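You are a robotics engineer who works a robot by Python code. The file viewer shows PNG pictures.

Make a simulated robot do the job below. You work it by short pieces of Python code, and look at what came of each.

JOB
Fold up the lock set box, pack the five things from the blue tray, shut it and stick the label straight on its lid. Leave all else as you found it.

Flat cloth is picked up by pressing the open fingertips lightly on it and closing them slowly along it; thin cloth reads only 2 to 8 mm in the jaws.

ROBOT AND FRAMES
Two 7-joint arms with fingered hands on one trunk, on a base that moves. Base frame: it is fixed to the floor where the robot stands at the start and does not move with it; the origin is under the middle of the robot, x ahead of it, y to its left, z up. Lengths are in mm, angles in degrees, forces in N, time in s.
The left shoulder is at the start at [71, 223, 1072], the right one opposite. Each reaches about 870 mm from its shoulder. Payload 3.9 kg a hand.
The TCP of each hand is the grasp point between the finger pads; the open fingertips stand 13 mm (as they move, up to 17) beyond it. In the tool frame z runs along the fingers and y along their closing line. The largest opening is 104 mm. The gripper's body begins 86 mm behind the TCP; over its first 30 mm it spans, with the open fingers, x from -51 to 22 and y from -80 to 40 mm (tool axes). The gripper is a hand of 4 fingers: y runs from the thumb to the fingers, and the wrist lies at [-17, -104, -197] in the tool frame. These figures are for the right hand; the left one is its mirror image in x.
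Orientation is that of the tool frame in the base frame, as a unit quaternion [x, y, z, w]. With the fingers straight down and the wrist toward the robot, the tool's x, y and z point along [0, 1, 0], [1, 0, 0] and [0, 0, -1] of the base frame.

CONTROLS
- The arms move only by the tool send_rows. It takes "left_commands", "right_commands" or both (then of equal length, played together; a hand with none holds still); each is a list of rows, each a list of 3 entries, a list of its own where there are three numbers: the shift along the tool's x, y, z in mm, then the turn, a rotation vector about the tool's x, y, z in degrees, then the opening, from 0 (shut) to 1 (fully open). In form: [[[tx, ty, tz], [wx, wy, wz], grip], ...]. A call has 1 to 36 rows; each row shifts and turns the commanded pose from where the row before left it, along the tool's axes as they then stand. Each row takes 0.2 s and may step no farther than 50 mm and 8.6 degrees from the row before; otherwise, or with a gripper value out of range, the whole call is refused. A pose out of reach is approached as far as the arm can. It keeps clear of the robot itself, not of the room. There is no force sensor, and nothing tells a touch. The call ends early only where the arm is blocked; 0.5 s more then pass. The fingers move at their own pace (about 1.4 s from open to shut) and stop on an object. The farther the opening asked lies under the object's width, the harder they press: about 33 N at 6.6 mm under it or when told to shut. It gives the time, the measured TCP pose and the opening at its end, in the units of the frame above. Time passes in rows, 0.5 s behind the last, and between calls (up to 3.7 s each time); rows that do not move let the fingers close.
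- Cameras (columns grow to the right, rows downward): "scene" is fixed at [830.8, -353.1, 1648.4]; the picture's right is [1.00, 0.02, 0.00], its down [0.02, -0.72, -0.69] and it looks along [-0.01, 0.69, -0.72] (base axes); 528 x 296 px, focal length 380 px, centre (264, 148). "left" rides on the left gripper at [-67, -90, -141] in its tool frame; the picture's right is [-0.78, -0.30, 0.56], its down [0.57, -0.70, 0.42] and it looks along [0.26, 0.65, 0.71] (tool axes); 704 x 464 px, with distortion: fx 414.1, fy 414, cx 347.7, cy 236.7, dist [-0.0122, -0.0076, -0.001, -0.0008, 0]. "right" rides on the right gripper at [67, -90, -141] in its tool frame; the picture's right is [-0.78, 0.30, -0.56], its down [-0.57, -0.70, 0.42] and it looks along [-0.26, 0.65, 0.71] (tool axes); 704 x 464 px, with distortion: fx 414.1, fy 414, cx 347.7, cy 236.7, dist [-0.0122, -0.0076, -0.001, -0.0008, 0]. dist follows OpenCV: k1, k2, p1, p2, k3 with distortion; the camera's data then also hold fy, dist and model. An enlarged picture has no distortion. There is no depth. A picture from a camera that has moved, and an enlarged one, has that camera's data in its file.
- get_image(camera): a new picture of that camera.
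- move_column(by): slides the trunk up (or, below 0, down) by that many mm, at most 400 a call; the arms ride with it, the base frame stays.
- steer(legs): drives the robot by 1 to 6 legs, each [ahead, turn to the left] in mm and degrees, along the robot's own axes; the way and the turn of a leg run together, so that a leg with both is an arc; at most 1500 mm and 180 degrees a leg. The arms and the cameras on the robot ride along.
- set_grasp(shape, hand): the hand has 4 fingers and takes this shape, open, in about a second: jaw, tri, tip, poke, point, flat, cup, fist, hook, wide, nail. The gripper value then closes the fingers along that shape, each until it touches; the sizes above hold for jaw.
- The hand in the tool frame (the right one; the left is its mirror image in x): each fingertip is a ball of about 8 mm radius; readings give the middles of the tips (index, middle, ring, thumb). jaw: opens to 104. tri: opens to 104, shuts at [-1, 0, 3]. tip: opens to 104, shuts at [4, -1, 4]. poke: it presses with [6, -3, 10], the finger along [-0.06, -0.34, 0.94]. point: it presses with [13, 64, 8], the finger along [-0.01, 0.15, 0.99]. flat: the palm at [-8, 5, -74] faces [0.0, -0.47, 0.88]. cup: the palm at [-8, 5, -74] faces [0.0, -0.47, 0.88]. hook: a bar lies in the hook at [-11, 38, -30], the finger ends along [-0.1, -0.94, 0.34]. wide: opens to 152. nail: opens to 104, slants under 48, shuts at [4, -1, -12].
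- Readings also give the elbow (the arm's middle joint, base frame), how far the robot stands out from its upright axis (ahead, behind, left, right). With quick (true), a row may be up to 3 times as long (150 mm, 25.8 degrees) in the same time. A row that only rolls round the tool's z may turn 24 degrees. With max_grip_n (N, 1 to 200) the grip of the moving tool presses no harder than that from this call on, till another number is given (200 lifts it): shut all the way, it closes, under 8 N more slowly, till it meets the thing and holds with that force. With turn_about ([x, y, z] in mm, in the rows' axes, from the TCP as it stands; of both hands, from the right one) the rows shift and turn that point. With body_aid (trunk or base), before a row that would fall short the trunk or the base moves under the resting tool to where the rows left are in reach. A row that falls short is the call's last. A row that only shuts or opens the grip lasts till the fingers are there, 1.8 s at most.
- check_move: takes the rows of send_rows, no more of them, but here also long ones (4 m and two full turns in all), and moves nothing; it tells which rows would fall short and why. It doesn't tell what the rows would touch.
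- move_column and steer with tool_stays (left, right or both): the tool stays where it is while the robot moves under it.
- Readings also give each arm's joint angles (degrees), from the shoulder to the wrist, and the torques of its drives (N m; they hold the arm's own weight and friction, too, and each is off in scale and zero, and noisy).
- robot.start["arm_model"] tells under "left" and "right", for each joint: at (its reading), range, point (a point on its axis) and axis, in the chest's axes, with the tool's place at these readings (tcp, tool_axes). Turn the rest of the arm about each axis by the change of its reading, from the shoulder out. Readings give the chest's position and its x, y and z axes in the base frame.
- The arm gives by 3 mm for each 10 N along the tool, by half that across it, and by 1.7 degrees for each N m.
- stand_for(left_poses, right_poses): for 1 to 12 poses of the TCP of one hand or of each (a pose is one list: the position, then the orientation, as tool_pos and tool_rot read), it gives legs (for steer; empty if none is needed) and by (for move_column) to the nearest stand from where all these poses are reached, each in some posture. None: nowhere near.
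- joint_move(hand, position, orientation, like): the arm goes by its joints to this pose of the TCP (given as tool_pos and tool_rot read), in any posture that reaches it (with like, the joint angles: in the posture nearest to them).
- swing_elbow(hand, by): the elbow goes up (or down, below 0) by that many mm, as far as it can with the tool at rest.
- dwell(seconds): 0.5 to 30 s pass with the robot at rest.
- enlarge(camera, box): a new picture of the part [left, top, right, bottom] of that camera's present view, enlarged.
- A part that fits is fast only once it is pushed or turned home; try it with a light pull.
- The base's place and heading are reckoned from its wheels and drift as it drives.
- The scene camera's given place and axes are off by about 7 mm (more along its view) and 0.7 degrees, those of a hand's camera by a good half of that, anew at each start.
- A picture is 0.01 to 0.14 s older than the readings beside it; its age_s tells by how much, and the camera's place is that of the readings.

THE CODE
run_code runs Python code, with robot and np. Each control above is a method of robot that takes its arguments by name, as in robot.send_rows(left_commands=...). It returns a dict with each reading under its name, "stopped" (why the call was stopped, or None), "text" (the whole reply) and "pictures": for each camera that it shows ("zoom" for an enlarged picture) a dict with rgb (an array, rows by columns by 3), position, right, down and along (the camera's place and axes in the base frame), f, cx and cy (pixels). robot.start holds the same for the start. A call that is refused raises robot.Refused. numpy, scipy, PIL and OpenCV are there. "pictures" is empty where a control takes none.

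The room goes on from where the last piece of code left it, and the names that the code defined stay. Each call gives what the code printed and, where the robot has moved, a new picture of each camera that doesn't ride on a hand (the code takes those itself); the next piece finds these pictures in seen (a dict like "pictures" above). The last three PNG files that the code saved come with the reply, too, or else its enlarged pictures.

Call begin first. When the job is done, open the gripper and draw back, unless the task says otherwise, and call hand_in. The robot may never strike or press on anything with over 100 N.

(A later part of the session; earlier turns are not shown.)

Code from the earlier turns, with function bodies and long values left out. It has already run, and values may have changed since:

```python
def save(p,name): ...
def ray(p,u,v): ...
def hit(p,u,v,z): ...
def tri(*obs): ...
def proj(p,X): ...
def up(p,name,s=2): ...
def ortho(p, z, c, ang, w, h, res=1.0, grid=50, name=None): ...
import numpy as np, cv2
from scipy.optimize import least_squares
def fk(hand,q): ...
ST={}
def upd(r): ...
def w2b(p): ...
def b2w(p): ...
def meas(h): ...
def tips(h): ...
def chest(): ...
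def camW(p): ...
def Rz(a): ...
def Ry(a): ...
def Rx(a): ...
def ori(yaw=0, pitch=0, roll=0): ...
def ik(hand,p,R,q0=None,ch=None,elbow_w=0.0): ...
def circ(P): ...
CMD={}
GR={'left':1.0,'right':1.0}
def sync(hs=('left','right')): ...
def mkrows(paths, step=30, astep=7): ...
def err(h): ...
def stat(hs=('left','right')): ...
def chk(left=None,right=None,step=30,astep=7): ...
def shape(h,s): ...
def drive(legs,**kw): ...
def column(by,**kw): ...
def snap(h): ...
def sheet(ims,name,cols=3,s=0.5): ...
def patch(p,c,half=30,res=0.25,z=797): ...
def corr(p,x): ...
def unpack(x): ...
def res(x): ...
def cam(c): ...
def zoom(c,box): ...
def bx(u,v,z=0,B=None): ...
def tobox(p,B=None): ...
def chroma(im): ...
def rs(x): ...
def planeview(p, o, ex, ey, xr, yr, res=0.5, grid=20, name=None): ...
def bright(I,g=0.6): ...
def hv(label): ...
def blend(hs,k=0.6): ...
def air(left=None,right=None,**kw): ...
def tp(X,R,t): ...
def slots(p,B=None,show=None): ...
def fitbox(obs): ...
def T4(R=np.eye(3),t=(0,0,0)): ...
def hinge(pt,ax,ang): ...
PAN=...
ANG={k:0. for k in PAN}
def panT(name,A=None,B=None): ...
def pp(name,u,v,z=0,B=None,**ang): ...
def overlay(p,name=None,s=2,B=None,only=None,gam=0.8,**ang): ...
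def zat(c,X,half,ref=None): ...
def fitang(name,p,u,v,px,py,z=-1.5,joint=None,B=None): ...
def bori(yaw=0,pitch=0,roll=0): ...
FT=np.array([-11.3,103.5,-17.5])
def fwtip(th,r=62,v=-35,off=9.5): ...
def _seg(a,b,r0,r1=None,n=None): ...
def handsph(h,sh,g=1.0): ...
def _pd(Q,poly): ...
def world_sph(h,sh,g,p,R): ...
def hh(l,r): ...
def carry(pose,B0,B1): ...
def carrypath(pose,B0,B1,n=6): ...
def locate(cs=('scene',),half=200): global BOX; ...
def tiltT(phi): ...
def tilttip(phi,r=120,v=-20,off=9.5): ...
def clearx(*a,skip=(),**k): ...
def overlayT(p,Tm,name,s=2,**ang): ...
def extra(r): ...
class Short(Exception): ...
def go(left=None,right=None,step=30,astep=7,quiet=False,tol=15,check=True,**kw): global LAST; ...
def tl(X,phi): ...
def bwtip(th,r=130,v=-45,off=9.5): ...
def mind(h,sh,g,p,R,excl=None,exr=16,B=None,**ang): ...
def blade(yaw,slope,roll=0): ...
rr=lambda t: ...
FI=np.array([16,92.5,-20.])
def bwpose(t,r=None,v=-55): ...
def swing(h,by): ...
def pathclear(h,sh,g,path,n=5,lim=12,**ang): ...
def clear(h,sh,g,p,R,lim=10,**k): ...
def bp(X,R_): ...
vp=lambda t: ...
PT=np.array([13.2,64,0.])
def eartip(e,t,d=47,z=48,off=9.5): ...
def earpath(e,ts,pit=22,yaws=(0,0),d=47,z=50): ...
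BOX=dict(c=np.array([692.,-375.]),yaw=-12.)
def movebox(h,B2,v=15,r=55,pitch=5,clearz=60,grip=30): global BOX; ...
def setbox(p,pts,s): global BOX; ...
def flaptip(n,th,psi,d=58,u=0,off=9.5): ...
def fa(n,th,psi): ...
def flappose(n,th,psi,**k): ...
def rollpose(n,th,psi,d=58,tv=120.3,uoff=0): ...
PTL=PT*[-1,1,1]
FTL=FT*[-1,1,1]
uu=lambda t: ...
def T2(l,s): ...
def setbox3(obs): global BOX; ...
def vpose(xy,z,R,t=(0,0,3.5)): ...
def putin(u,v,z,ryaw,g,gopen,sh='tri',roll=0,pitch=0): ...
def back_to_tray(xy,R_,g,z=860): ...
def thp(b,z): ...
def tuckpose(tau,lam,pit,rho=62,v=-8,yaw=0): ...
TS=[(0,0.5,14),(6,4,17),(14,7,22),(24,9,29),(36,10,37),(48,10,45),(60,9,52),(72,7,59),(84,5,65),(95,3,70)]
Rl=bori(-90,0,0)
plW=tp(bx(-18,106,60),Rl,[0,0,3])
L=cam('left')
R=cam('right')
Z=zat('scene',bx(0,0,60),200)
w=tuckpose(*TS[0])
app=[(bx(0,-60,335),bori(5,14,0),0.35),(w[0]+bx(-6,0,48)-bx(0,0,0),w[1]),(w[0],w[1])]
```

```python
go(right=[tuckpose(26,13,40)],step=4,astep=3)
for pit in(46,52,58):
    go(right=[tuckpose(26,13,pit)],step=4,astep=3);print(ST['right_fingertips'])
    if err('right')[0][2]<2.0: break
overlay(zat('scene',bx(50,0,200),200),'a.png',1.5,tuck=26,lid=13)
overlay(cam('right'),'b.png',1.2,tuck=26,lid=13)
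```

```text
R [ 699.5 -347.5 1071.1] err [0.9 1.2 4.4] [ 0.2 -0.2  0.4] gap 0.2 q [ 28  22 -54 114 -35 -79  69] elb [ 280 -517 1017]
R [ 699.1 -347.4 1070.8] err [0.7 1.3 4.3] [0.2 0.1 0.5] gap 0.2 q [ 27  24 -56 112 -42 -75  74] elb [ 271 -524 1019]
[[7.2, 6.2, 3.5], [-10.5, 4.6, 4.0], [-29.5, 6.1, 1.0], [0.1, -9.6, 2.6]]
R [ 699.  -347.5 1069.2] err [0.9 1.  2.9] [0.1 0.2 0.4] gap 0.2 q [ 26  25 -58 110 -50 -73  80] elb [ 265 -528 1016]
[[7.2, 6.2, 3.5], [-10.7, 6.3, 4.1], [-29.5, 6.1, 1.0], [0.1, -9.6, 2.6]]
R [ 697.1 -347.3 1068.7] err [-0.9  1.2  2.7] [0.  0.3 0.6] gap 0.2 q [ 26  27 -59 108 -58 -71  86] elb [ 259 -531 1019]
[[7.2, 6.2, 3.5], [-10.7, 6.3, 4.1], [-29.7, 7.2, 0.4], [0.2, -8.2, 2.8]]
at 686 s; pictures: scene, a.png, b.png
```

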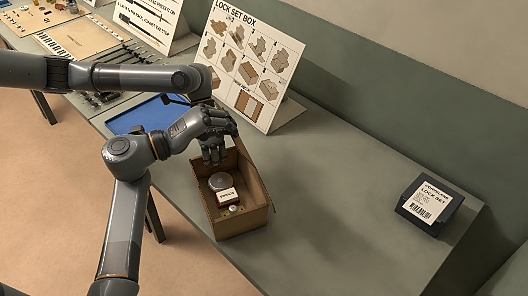

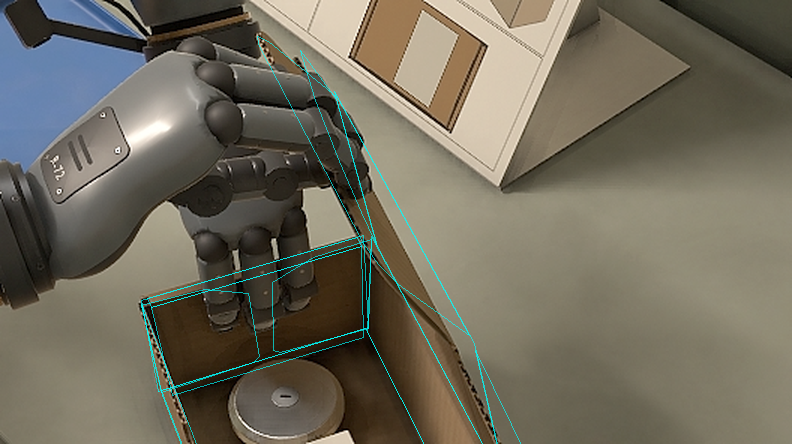

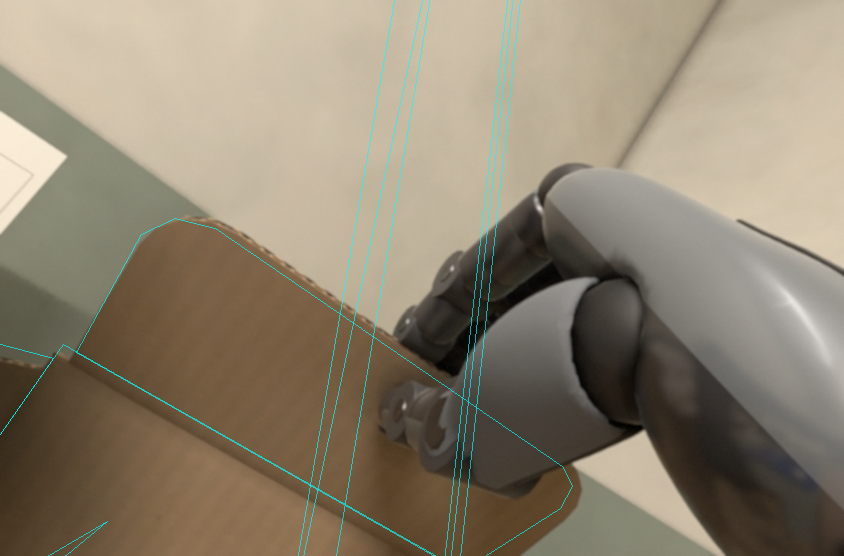

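```python
go(right=[tuckpose(*a) for a in((34,12,62),(42,11,65),(51,10,68),(60,9,70))],step=5,astep=3)
overlay(zat('scene',bx(50,0,200),200),'a.png',1.5,tuck=60,lid=9)
overlay(cam('right'),'b.png',1.2,only=['lid','tuck','dL','dR'],tuck=60,lid=9)
```

```text
R [ 684.5 -341.7 1044.4] err [-2.3  2.4  2.5] [-0.4  0.   0.5] gap 0.2 q [ 25  29 -65  99 -75 -73 102] elb [ 251 -539 1016]
at 688 s; pictures: scene, a.png, b.png
```

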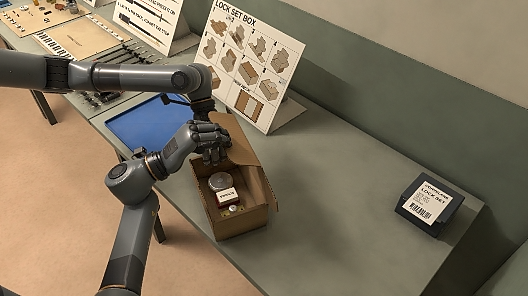

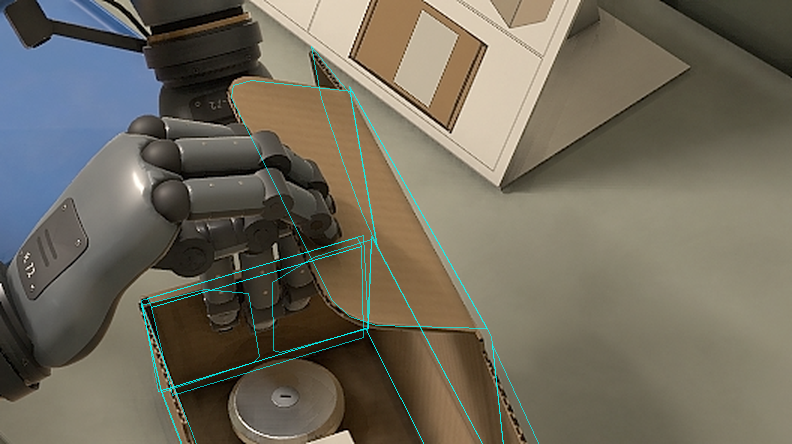

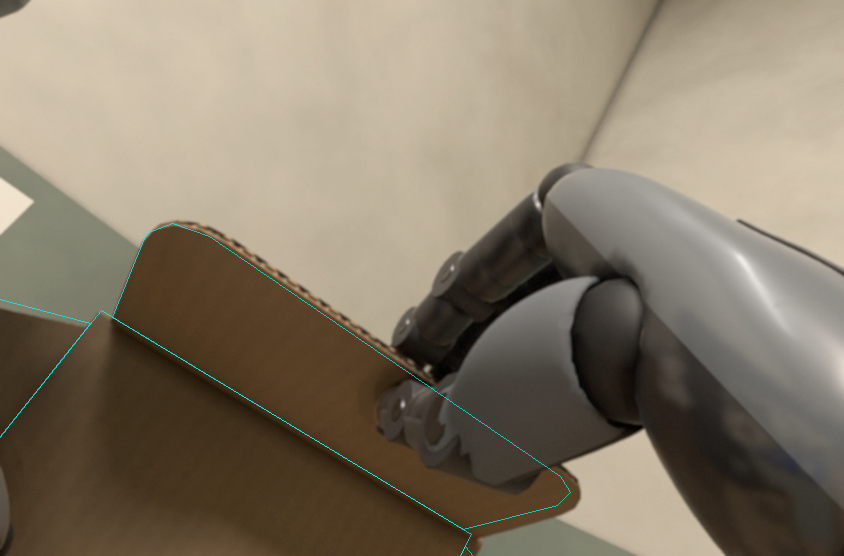

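```python
go(right=[tuckpose(*a) for a in((70,7,73),(80,5,76),(90,3,79),(98,1,81))],step=5,astep=3)
overlay(zat('scene',bx(50,0,200),200),'a.png',1.2,tuck=98,lid=1)
go(right=[tuckpose(*a) for a in((88,1,77),(76,1,71),(64,1,64))],step=6,astep=4,quiet=True)
go(right=[(None,None,0.35)],quiet=True)
p,R_=CMD['right'];air(right=[(p-R_[:,2]*45,None),(bx(-70,-130,270),bori(30,30,0))])
Z=zat('scene',bx(50,0,180),220);overlay(Z,'b.png',2,tuck=61,lid=2)
```

```text
R [ 697.7 -348.7 1009.9] err [-0.4 -0.2 -0.2] [-0.3 -0.2  0.3] gap 0.2 q [ 28  26 -68  83 -88 -78 118] elb [ 267 -532 1021]
R [ 575.8 -431.7 1075.5] err [ 0.2 -0.1  0.6] [ 0.1 -0.4  0.3] gap 35.8 q [ 26  93 -54 144  -9 -34  92] elb [ 124 -689 1263]
at 696 s; pictures: scene, a.png, b.png
```

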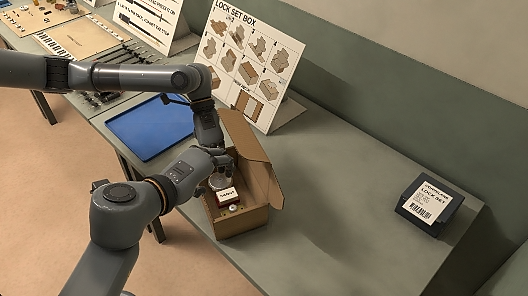

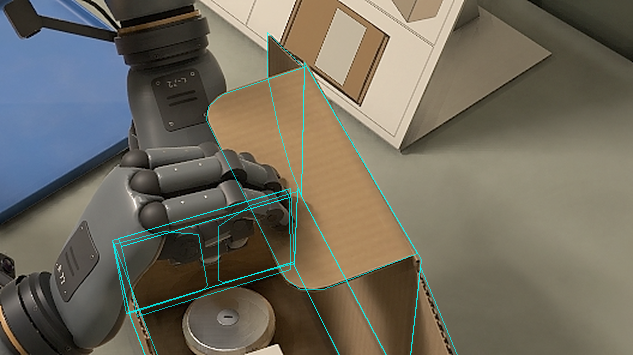

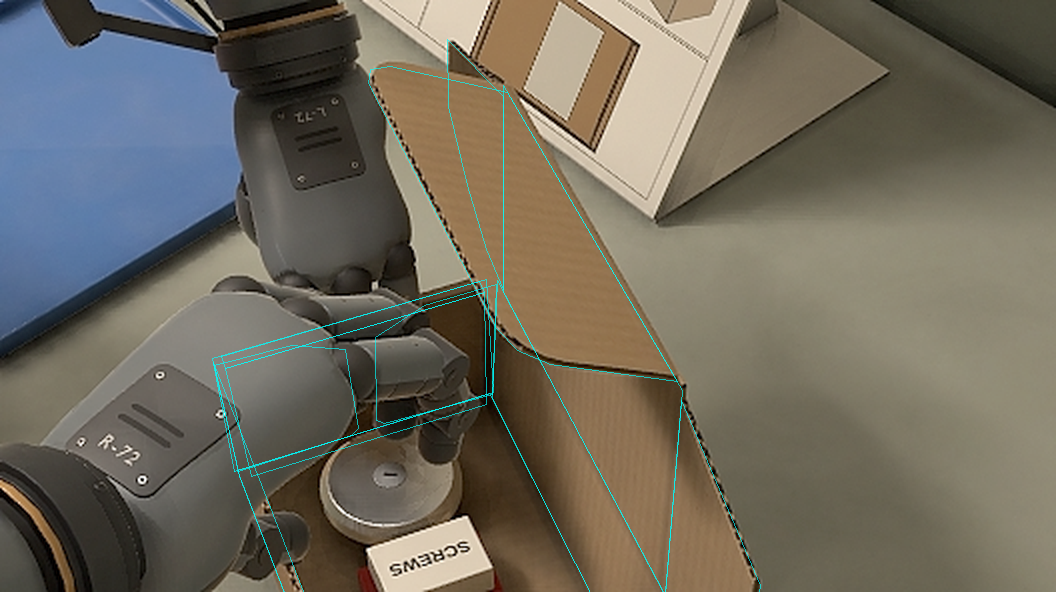

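```python
import inspect
ANG.update(tuck=61,lid=2)
print(ANG)
print(PAN)
print(FT,FI,PT,FTL,PTL)
stat()
p=cam('scene'); overlay(p,'a.png',2)
```

```text
{'base': 0.0, 'fw': 88.5, 'bw': 86, 'lid': 2, 'tuck': 61, 'efL': 90.5, 'ebL': 91, 'dL': 0.0, 'sL': 90, 'tL': 90.0, 'iL': 90.0, 'efR': 90.5, 'ebR': 91.5, 'dR': 0.0, 'sR': 90, 'tR': 90.0, 'iR': 90.0}
{'base': (None, None, None, [(-66.5, -110), (-66.5, 110), (66, 110), (66, -110)]), 'fw': ('base', (-66.5, 0, -1.5), (0, 1, 0), [(-66.5, 106), (-150, 106), (-150, -106), (-66.5, -106)]), 'bw': ('base', (66, 0, -1.5), (0, -1, 0), [(66, 106), (150, 106), (150, -106), (66, -106)]), 'lid': ('bw', (150, 0, -1.5), (0, -1, 0), [(150, 97), (278, 97), (278, -97), (150, -97)]), 'tuck': ('lid', (278, 0, -1.5), (0, -1, 0), [(278, 92), (338, 92), (350, 86), (355, 75), (355, -75), (350, -86), (338, -92), (278, -92)]), 'efL': ('fw', (0, 106, -1.5), (1, 0, 0), [(-70, 106), (-70, 164), (-74, 168), (-132, 168), (-146, 143), (-148, 106)]), 'ebL': ('bw', (0, 106, -1.5), (1, 0, 0), [(69.5, 106), (69.5, 164), (73, 168), (132, 168), (145, 143), (147, 106)]), 'dL': ('lid', (0, 97, -1.5), (1, 0, 0), [(152, 97), (158, 120), (177, 147), (207, 172), (248, 172), (272, 97)]), 'sL': ('base', (0, 110, -1.5), (1, 0, 0), [(-68, 110), (-68, 192), (68, 192), (68, 110)]), 'tL': ('sL', (0, 192, -1.5), (1, 0, 0), [(-64, 192), (-64, 200), (64, 200), (64, 192)]), 'iL': ('tL', (0, 200, -1.5), (1, 0, 0), [(-64, 200), (-61.5, 280), (61.5, 280), (64, 200)]), 'efR': ('fw', (0, -106, -1.5), (-1, 0, 0), [(-70, -106), (-70, -164), (-74, -168), (-132, -168), (-146, -143), (-148, -106)]), 'ebR': ('bw', (0, -106, -1.5), (-1, 0, 0), [(69.5, -106), (69.5, -164), (73, -168), (132, -168), (145, -143), (147, -106)]), 'dR': ('lid', (0, -97, -1.5), (-1, 0, 0), [(152, -97), (158, -120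), (177, -147), (207, -172), (248, -172), (272, -97)]), 'sR': ('base', (0, -110, -1.5), (-1, 0, 0), [(-68, -110), (-68, -192), (68, -192), (68, -110)]), 'tR': ('sR', (0, -192, -1.5), (-1, 0, 0), [(-64, -192), (-64, -200), (64, -200), (64, -192)]), 'iR': ('tR', (0, -200, -1.5), (-1, 0, 0), [(-64, -200), (-61.5, -280), (61.5, -280), (64, -200)])}
[-11.3 103.5 -17.5] [ 16.   92.5 -20. ] [13.2 64.   0. ] [ 11.3 103.5 -17.5] [-13.2  64.    0. ]
L [ 709.6 -230.3  866.6] err [-0.4  0.5  1.2] [ 0.3 -0.  -0.3] gap 4.6 q [ 35  37 -36  90  80 -76 -58] elb [ 508  100 1071]
R [ 575.8 -431.7 1075.5] err [ 0.1 -0.   0.2] [ 0.  -0.1  0.1] gap 35.8 q [ 26  93 -54 144  -9 -34  92] elb [ 124 -689 1263]
at 696 s; pictures: a.png
```

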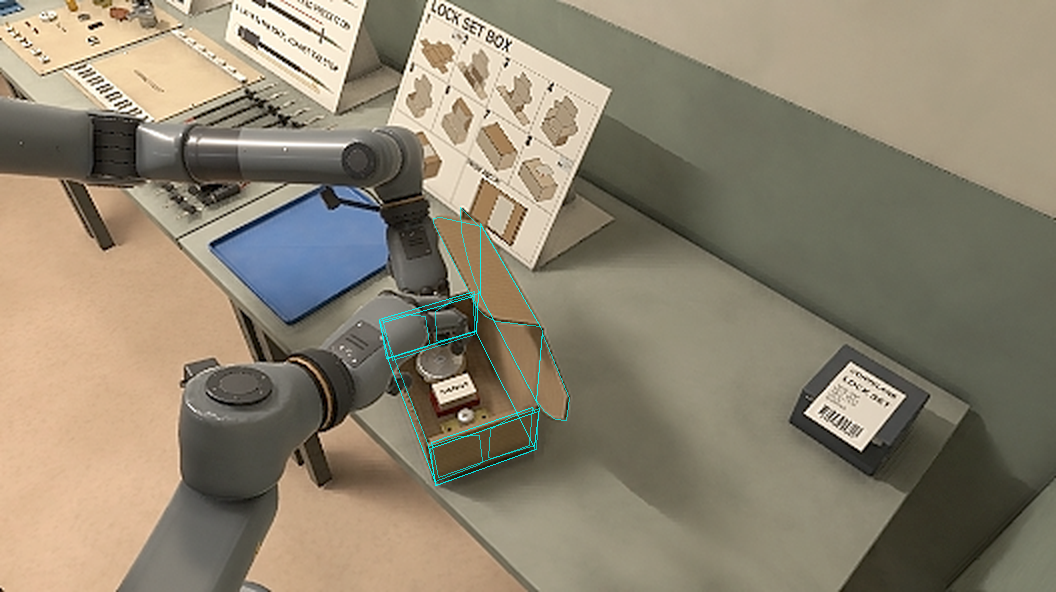

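```python
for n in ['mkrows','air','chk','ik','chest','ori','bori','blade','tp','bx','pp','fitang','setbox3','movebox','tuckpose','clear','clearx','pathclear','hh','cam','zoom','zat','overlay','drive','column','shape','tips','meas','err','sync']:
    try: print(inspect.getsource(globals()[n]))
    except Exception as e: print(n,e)
z=zoom('scene',[190,0,310,135]); save(z,'a.png')
```

```text
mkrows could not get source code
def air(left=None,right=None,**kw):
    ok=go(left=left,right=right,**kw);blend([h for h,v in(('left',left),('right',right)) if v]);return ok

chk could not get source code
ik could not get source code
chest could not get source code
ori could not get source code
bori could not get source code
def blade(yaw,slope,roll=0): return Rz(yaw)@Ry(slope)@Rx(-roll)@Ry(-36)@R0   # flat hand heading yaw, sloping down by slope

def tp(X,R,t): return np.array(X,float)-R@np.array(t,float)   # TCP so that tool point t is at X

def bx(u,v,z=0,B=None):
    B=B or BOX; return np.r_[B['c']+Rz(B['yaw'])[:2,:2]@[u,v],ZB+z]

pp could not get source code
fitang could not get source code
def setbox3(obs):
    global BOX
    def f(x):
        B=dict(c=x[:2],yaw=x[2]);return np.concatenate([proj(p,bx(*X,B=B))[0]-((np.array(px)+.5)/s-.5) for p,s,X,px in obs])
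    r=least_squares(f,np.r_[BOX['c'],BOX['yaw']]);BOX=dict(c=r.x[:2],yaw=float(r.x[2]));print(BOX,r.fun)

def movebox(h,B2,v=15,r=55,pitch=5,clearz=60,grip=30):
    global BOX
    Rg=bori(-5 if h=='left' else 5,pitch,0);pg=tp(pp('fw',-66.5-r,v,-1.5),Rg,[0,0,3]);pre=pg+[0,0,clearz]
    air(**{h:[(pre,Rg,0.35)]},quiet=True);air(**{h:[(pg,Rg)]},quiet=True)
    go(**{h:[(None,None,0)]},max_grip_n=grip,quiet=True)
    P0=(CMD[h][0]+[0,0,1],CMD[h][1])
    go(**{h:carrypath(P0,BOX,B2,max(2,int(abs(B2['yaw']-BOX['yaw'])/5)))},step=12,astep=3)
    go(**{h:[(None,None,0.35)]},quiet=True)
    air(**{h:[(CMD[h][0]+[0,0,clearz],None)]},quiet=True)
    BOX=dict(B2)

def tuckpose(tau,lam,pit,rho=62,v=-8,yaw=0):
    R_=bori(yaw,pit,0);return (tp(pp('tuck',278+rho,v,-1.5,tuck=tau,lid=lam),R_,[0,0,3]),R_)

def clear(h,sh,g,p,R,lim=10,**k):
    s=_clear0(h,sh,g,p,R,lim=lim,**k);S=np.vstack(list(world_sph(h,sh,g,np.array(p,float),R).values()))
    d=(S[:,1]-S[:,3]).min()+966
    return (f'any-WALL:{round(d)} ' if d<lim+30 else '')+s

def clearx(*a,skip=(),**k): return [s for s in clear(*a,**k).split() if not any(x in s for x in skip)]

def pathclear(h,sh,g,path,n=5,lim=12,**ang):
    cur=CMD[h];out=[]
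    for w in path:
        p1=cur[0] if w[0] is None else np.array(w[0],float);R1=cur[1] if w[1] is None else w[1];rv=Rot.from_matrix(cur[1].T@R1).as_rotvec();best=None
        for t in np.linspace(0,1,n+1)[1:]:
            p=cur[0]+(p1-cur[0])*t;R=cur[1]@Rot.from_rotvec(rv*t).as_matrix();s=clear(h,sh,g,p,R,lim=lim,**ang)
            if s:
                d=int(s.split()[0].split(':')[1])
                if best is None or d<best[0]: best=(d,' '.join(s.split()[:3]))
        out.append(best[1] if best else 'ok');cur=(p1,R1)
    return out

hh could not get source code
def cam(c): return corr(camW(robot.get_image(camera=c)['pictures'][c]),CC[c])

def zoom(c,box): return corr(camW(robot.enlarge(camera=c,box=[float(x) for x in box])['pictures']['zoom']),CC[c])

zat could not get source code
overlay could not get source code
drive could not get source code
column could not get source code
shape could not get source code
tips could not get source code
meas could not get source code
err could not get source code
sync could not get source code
at 696 s; pictures: a.png
```

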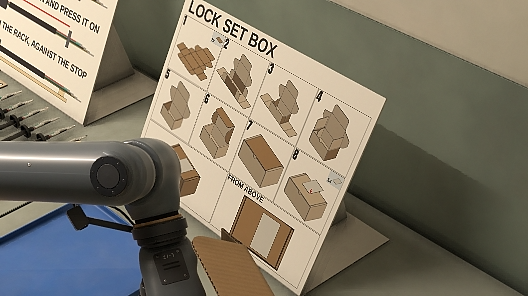

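```python
z=zoom('scene',[205,45,293,125]); up(z,'a.png',3)
print(z['rgb'].shape)
for h in ('left','right'):
    save(cam(h),h+'.png')
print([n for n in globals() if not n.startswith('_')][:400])
```

```text
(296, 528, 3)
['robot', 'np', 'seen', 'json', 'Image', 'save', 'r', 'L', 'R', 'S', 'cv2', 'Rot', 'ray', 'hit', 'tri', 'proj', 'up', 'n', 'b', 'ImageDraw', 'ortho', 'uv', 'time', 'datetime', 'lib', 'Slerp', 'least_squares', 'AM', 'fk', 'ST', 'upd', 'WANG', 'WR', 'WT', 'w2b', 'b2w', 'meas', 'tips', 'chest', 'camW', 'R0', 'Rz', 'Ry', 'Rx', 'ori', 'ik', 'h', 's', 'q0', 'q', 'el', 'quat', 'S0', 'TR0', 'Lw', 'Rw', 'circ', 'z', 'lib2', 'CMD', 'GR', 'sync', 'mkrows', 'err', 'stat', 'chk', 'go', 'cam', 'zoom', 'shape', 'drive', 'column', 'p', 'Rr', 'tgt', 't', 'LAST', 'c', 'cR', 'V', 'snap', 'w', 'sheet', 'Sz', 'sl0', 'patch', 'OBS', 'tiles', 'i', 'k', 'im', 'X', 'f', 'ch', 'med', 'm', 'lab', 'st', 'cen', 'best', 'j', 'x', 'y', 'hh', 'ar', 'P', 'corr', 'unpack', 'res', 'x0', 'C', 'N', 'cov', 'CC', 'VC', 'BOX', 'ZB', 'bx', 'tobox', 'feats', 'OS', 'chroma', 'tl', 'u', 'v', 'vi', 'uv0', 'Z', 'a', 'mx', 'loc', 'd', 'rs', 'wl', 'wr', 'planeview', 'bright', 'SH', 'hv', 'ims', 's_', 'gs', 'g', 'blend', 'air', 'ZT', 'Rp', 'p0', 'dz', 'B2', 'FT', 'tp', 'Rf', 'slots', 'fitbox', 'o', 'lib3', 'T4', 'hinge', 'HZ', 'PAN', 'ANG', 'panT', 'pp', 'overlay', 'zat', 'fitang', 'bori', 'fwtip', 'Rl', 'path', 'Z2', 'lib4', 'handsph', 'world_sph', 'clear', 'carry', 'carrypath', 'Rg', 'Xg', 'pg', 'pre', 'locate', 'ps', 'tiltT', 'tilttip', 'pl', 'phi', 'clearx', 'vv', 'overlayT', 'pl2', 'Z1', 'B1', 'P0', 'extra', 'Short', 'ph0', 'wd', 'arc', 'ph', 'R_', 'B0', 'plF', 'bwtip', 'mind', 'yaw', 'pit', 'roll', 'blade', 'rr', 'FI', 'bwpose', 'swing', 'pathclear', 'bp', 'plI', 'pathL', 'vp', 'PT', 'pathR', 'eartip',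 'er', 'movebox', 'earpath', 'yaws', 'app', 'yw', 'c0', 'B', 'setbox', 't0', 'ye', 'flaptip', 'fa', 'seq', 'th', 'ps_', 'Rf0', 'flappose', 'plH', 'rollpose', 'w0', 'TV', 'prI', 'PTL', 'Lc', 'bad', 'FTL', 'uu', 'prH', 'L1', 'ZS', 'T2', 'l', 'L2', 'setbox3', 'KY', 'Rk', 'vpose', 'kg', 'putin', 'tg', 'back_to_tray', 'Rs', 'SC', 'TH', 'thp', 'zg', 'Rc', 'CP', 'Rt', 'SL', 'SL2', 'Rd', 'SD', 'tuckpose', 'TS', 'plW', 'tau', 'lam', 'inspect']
at 696 s; pictures: a.png, left.png, right.png
```

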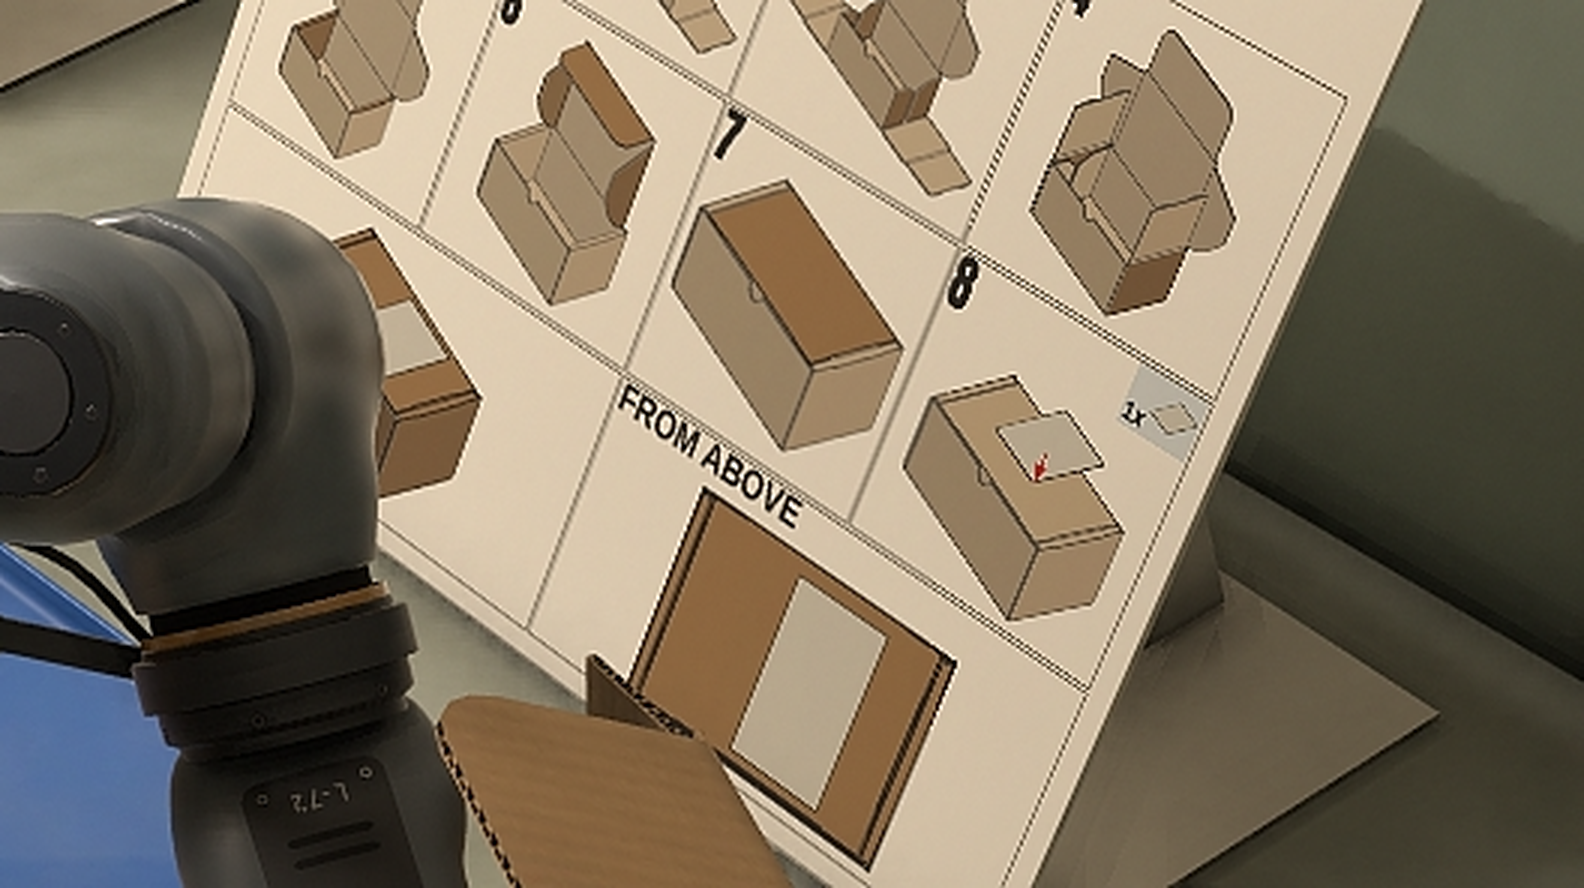

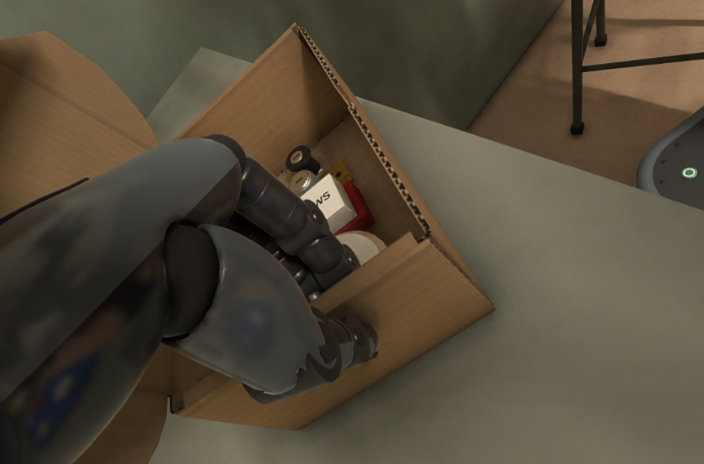

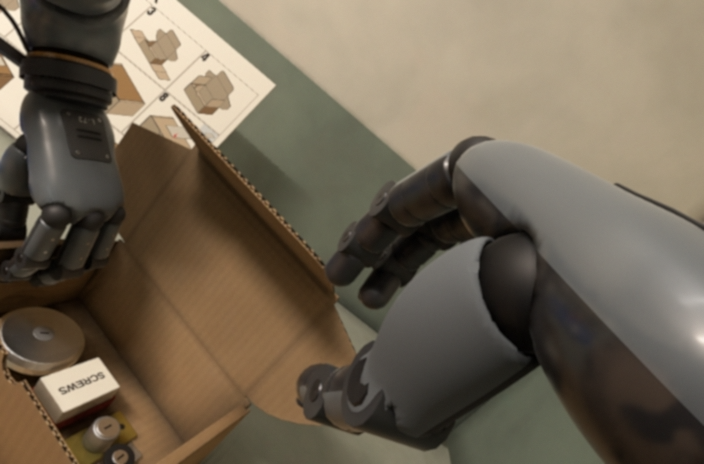

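```python
print(chest())
def dtip(side,phi,r=55,w=55,off=-11,**k):
    n='d'+side;sg=1 if side=='L' else -1
    return pp(n,150+r,sg*(97+w),off,**{n:phi},**k)
for phi in (0,45,90): print(phi,tobox(dtip('R',phi)).round(1))
print(ik('right',CMD['right'][0],CMD['right'][1]))
for yaw,pit in ((90,55),(100,55),(90,45),(80,45),(90,30),(70,40),(100,35)):
    R_=bori(yaw,pit,0);out=[]
    for phi in (-8,20,50,94):
        p=tp(dtip('R',phi),R_,PT)
        k=ik('right',p,R_)
        out.append((phi,clear('right','point',0.0,p,R_,lim=6,dR=max(phi,0)),[np.round(x).astype(int).tolist() for x in k]))
    print(yaw,pit)
    for o in out: print('   ',o)
```

```text
(array([ 148.7, -162.5, 1250.9]), array([[ 1. ,  0.3, -0. ],
       [-0.3,  1. ,  0. ],
       [ 0. , -0. ,  1. ]]))
0 [  83.3 -152.   136.9]
45 [  41.6 -142.6  138.4]
90 [  18.8 -106.5  139.2]
(array([ 31.2,  94.3, -58.4, 143.7, -11. , -33.3,  94.9]), 0.009447080979050674, array([ 126.9, -687.4, 1270.4]))
90 55
    (-8, '', [[60, 29, -146, 20, 72, 97, 45], 44, [361, -557, 1115]])
    (20, 'index-dR:0', [[59, 29, -147, 20, 72, 100, 44], 26, [357, -558, 1111]])
    (50, 'index-dR:0', [[58, 28, -146, 20, 70, 101, 43], 6, [355, -554, 1105]])
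    (94, 'index-dR:0', [[46, 37, -81, 33, 9, 86, 49], 0, [321, -579, 1094]])
100 55
    (-8, '', [[62, 29, -147, 20, 66, 101, 45], 74, [366, -556, 1123]])
    (20, 'index-dR:0', [[60, 29, -147, 19, 65, 103, 44], 55, [362, -557, 1118]])
    (50, 'index-dR:0', [[60, 28, -147, 19, 65, 105, 44], 35, [362, -553, 1113]])
    (94, 'index-dR:0', [[60, 25, -146, 20, 65, 103, 43], 15, [368, -539, 1108]])
90 45
    (-8, '', [[62, 31, -146, 19, 64, 93, 47], 27, [365, -563, 1129]])
    (20, 'index-dR:0', [[61, 31, -147, 20, 64, 96, 46], 9, [362, -565, 1126]])
    (50, 'index-dR:0', [[51, 41, -86, 31, 6, 86, 53], 0, [326, -594, 1118]])
    (94, 'index-dR:0', [[45, 45, -74, 47, -5, 75, 55], 0, [298, -612, 1114]])
80 45
    (-8, 'index-dR:2', [[55, 36, -106, 23, 30, 83, 51], 0, [345, -578, 1119]])
    (20, 'index-dR:0', [[44, 45, -73, 40, 0, 74, 55], 0, [296, -613, 1112]])
    (50, 'index-dR:0', [[37, 50, -64, 53, -7, 68, 57], 0, [261, -628, 1107]])
    (94, 'index-dR:0', [[32, 50, -58, 63, -13, 61, 59], 0, [242, -628, 1096]])
90 30
    (-8, '', [[67, 32, -147, 19, 52, 88, 53], 4, [375, -568, 1154]])
    (20, 'index-dR:0', [[56, 45, -84, 32, -8, 79, 61], 0, [334, -607, 1149]])
    (50, 'index-dR:0', [[50, 52, -74, 48, -17, 72, 64], 0, [299, -632, 1149]])
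    (94, 'index-dR:0', [[48, 54, -73, 59, -18, 64, 67], 0, [285, -640, 1151]])
70 40
    (-8, 'index-dR:-2', [[38, 51, -62, 54, -8, 57, 61], 0, [263, -631, 1114]])
    (20, 'index-dR:-1', [[34, 56, -61, 64, -7, 53, 60], 0, [234, -645, 1120]])
    (50, 'index-dR:0', [[30, 59, -59, 73, -7, 48, 59], 0, [209, -652, 1121]])
    (94, 'index-dR:0', [[27, 60, -58, 81, -8, 41, 59], 0, [200, -651, 1117]])
100 35
    (-8, '', [[67, 32, -147, 18, 51, 94, 49], 42, [377, -564, 1152]])
    (20, 'index-dR:0', [[66, 32, -147, 18, 50, 96, 48], 22, [374, -566, 1148]])
    (50, 'index-dR:0', [[66, 31, -147, 19, 50, 97, 48], 1, [375, -563, 1144]])
    (94, 'index-dR:0', [[55, 41, -83, 36, -10, 83, 58], 0, [341, -596, 1139]])
at 696 s; pictures: none, as the robot has not moved
```

```python
Rd1=bori(72,38,0)
print(tobox(CMD['right'][0]), clear('right','point',0.0,*CMD['right'],lim=25))
st_=tp(dtip('R',-20),Rd1,PT)
path=[(bx(-40,-215,235),bori(50,35,0)),(bx(60,-250,170),Rd1),(st_+(bx(10,-25,15)-bx(0,0,0)),Rd1),(st_,Rd1)]
print(tobox(st_))
print(pathclear('right','point',0.0,path,lim=25))
print(chk(right=path))
```

```text
[ -69.9 -130.   270.4] 
[  98.5 -197.5   96.9]
['ok', 'ok', 'index-dR:8', 'thumb-dR:4 index-dR:7']
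every row is in reach
right fingertips at the last pose, as now bent (base frame): [[879.0, 149.0, 912.0], [899.0, 151.0, 912.0], [920.0, 151.0, 915.0], [893.0, 108.0, 881.0]]
at 696 s; pictures: scene
```

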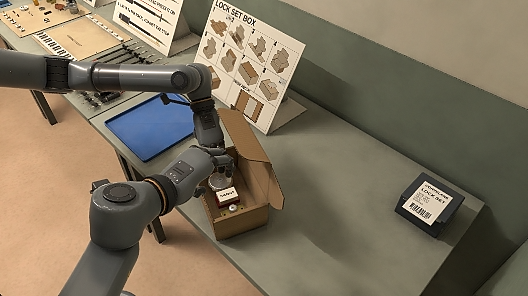

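```python
for yaw,pit,r_,w_ in ((72,38,55,55),(78,38,65,60),(80,40,70,62),(78,42,65,62)):
    R_=bori(yaw,pit,0);print(yaw,pit,r_,w_)
    for phi in (-18,0,15,30,50,70,94):
        p=tp(dtip('R',phi,r_,w_),R_,PT)
        print('  ',phi,clear('right','point',0.0,p,R_,lim=22,dR=max(phi,0)),round(ik('right',p,R_)[1],1))
```

```text
72 38 55 55
   -18 thumb-dR:4 index-dR:6 0.0
   0 index-dR:-8 thumb-dR:11 0.0
   15 index-dR:-2 thumb-dR:12 0.0
   30 index-dR:0 thumb-dR:15 0.0
   50 index-dR:0 0.0
   70 index-dR:0 0.0
   94 index-dR:0 0.0
78 38 65 60
   -18 index-dR:12 thumb-dR:13 0.0
   0 index-dR:-4 thumb-dR:16 0.0
   15 index-dR:-1 thumb-dR:18 0.0
   30 index-dR:0 thumb-dR:22 0.0
   50 index-dR:0 0.0
   70 index-dR:0 0.0
   94 index-dR:0 0.0
80 40 70 62
   -18 index-dR:14 thumb-dR:16 0.0
   0 index-dR:-4 thumb-dR:18 0.0
   15 index-dR:0 thumb-dR:20 0.0
   30 index-dR:0 0.0
   50 index-dR:0 0.0
   70 index-dR:0 0.0
   94 index-dR:0 0.0
78 42 65 62
   -18 index-dR:13 thumb-dR:15 0.0
   0 index-dR:-4 thumb-dR:18 0.0
   15 index-dR:-1 thumb-dR:20 0.0
   30 index-dR:0 0.0
   50 index-dR:0 0.0
   70 index-dR:0 0.0
   94 index-dR:0 0.0
at 696 s; pictures: none, as the robot has not moved
```

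```python
Rd1=bori(78,38,0)
st_=tp(dtip('R',-18,65,60),Rd1,PT)
shape('right','point')
path=[(bx(-40,-215,235),bori(50,35,0),0.0),(bx(60,-250,170),Rd1),(st_+(bx(10,-22,15)-bx(0,0,0)),Rd1),(st_,Rd1)]
air(right=path)
print([tobox(t).round(1) for t in tips('right')], tobox(dtip('R',-18,65,60)).round(1))
go(right=[(tp(dtip('R',ph,65,60),Rd1,PT),Rd1) for ph in (-5,10,25,40)],step=8)
z=zat('scene',bx(30,-60,110),170); overlay(z,'a.png',2,dR=40)
save(cam('right'),'b.png')
```

```text
R [ 712.3 -566.9  908.2] err [ 1.2 -3.7 -3.6] [ 0.   0.6 -0.2] gap 0.1 q [ 46  35 -47  24 -32  78  66] elb [ 332 -581 1109]
[array([ 104.1, -154.4,  142.4]), array([ 108. , -248.1,  143.1]), array([ 127.1, -256.8,  145.6]), array([  91.3, -194.3,  142.4])] [ 101.7 -151.1  146.3]
R [ 656.7 -538.6  914. ] err [-0.4  1.2  0.2] [ 0.  -0.  -0.2] gap 96.0 q [ 29  48 -40  58 -34  65  72] elb [ 237 -623 1086]
at 704 s; pictures: scene, a.png, b.png
```

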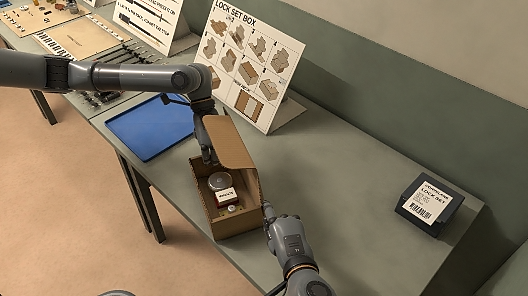

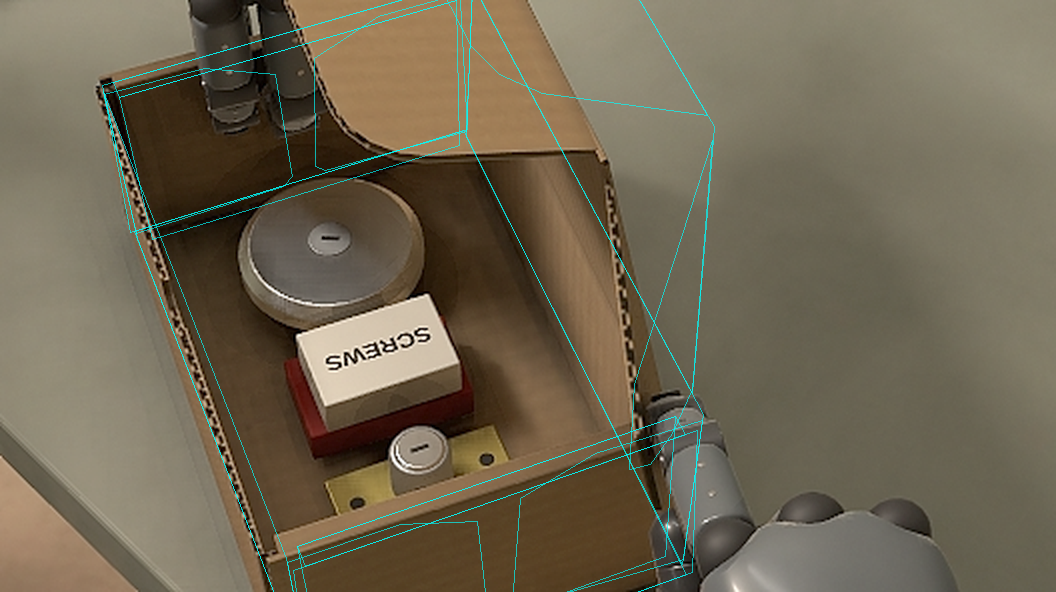

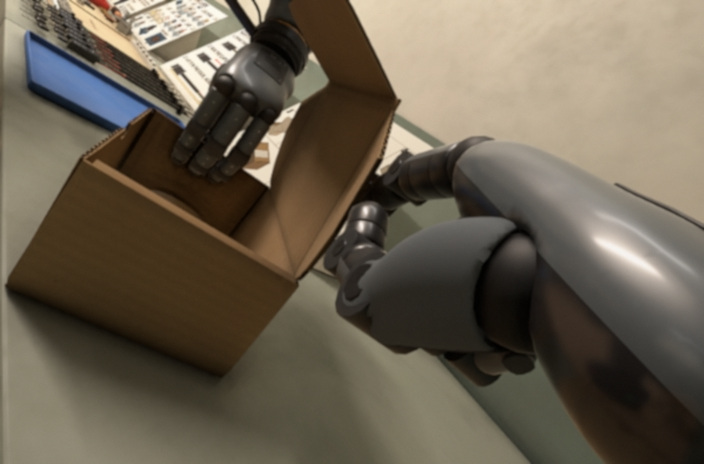

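```python
z=zat('scene',bx(30,0,130),260); pr=cam('right')
print(tobox(tips('right')[0]).round(1))
overlay(z,'a.png',2,dR=8,lid=19)
overlay(pr,'b.png',2,dR=8,lid=19)
print(clear('left','jaw',0.05,*CMD['left'],lim=25,lid=19))
print(CMD['right'][0],GR)
```

```text
[  42.7 -149.4  147.8]
index-iL:-5 middle-iL:-5 ring-iL:-5 thumb-sL:-5 index-efL:-2 middle-efL:-2 ring-ebL:-2 thumb-efL:0
[ 657.  -539.9  913.8] {'left': 0.0, 'right': 0.0}
at 704 s; pictures: a.png, b.png
```

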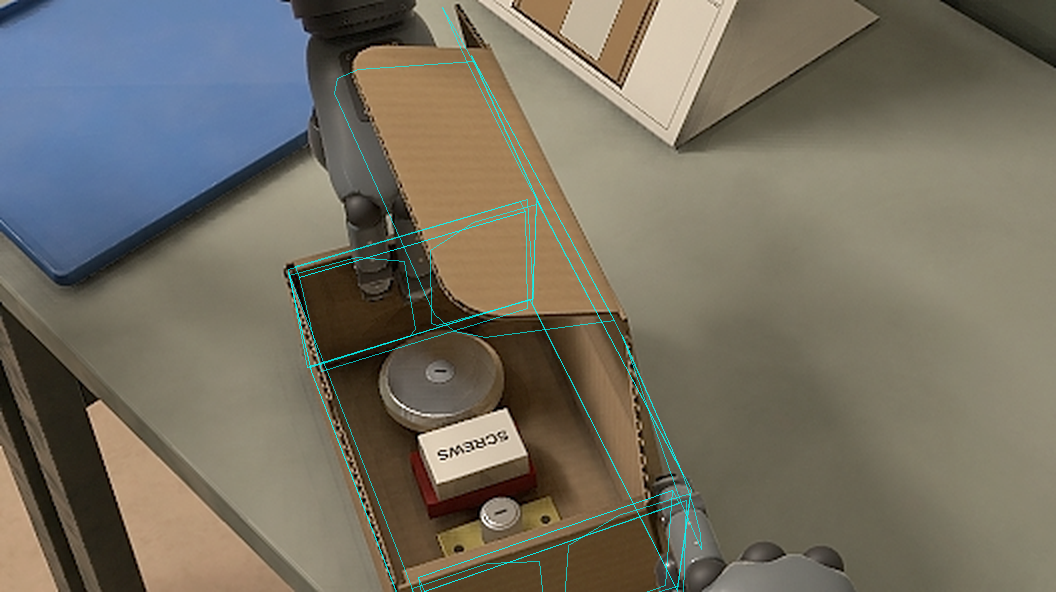

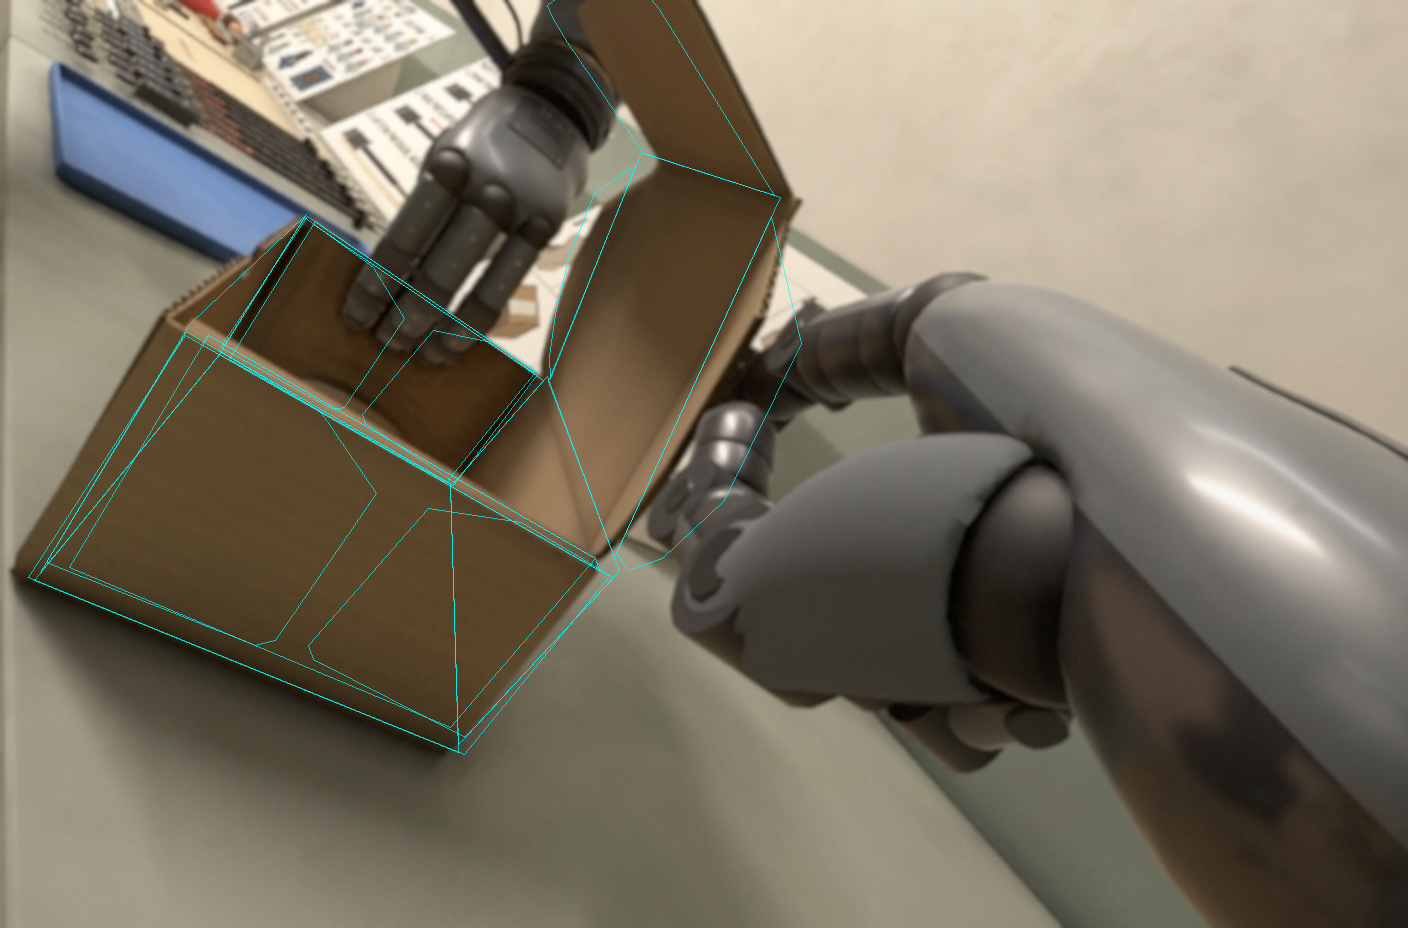

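```python
def fitall(obs,free=('lid','dR'),box=True,apply=True):
    # obs: (pic,scale,panel or None,(u,v,z),(px,py))
    global BOX
    def un(x):
        B=dict(c=x[:2],yaw=x[2]) if box else BOX
        return B,dict(zip(free,x[3:]))
    def f(x):
        B,a=un(x)
        r=[proj(p,bx(*X,B=B) if n is None else pp(n,*X,B=B,**a))[0]-((np.array(px)+.5)/s-.5) for p,s,n,X,px in obs]
        return np.concatenate(r+[1e-3*(x[:3]-x0[:3])])
    x0=np.r_[BOX['c'],BOX['yaw'],[ANG[k] for k in free]]
    r=least_squares(f,x0);B,a=un(r.x)
    print({'c':np.round(B['c'],1),'yaw':round(B['yaw'],1)},{k:round(v,1) for k,v in a.items()},r.fun[:-3].round(1))
    if apply:
        BOX=dict(c=np.array(B['c']),yaw=float(B['yaw']));ANG.update({k:float(v) for k,v in a.items()})
    return B,a
BOX0=dict(BOX)
obs=[(pr,2,None,(-68,-111.5,-3),(12,572)),(pr,2,None,(68,-111.5,-3),(440,752)),(pr,2,None,(-66,100,83),(305,215)),
(pr,2,'lid',(278,-97,-1.5),(797,202)),(pr,2,'lid',(278,97,0),(657,160)),(pr,2,'dR',(248,-172,-1.5),(762,318)),
(z,2,'lid',(278,-97,-1.5),(626,318)),(z,2,'dR',(248,-172,-1.5),(646,500)),(z,2,'dL',(248,172,-1.5),(458,6))]
fitall(obs,('lid','dR','dL'))
overlay(z,'a.png',2);overlay(pr,'b.png',2)
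```

```text
{'c': array([ 685.8, -332.8]), 'yaw': np.float64(-22.3)} {'lid': np.float64(14.3), 'dR': np.float64(17.9), 'dL': np.float64(-0.7)} [-2.  -1.1  4.3  0.6  2.1 -0.2 -0.6 -0.  -1.5 -0.7  0.3 -4.3  1.5  0.4  3.6  1.3 -1.2 -3.1]
at 704 s; pictures: a.png, b.png
```

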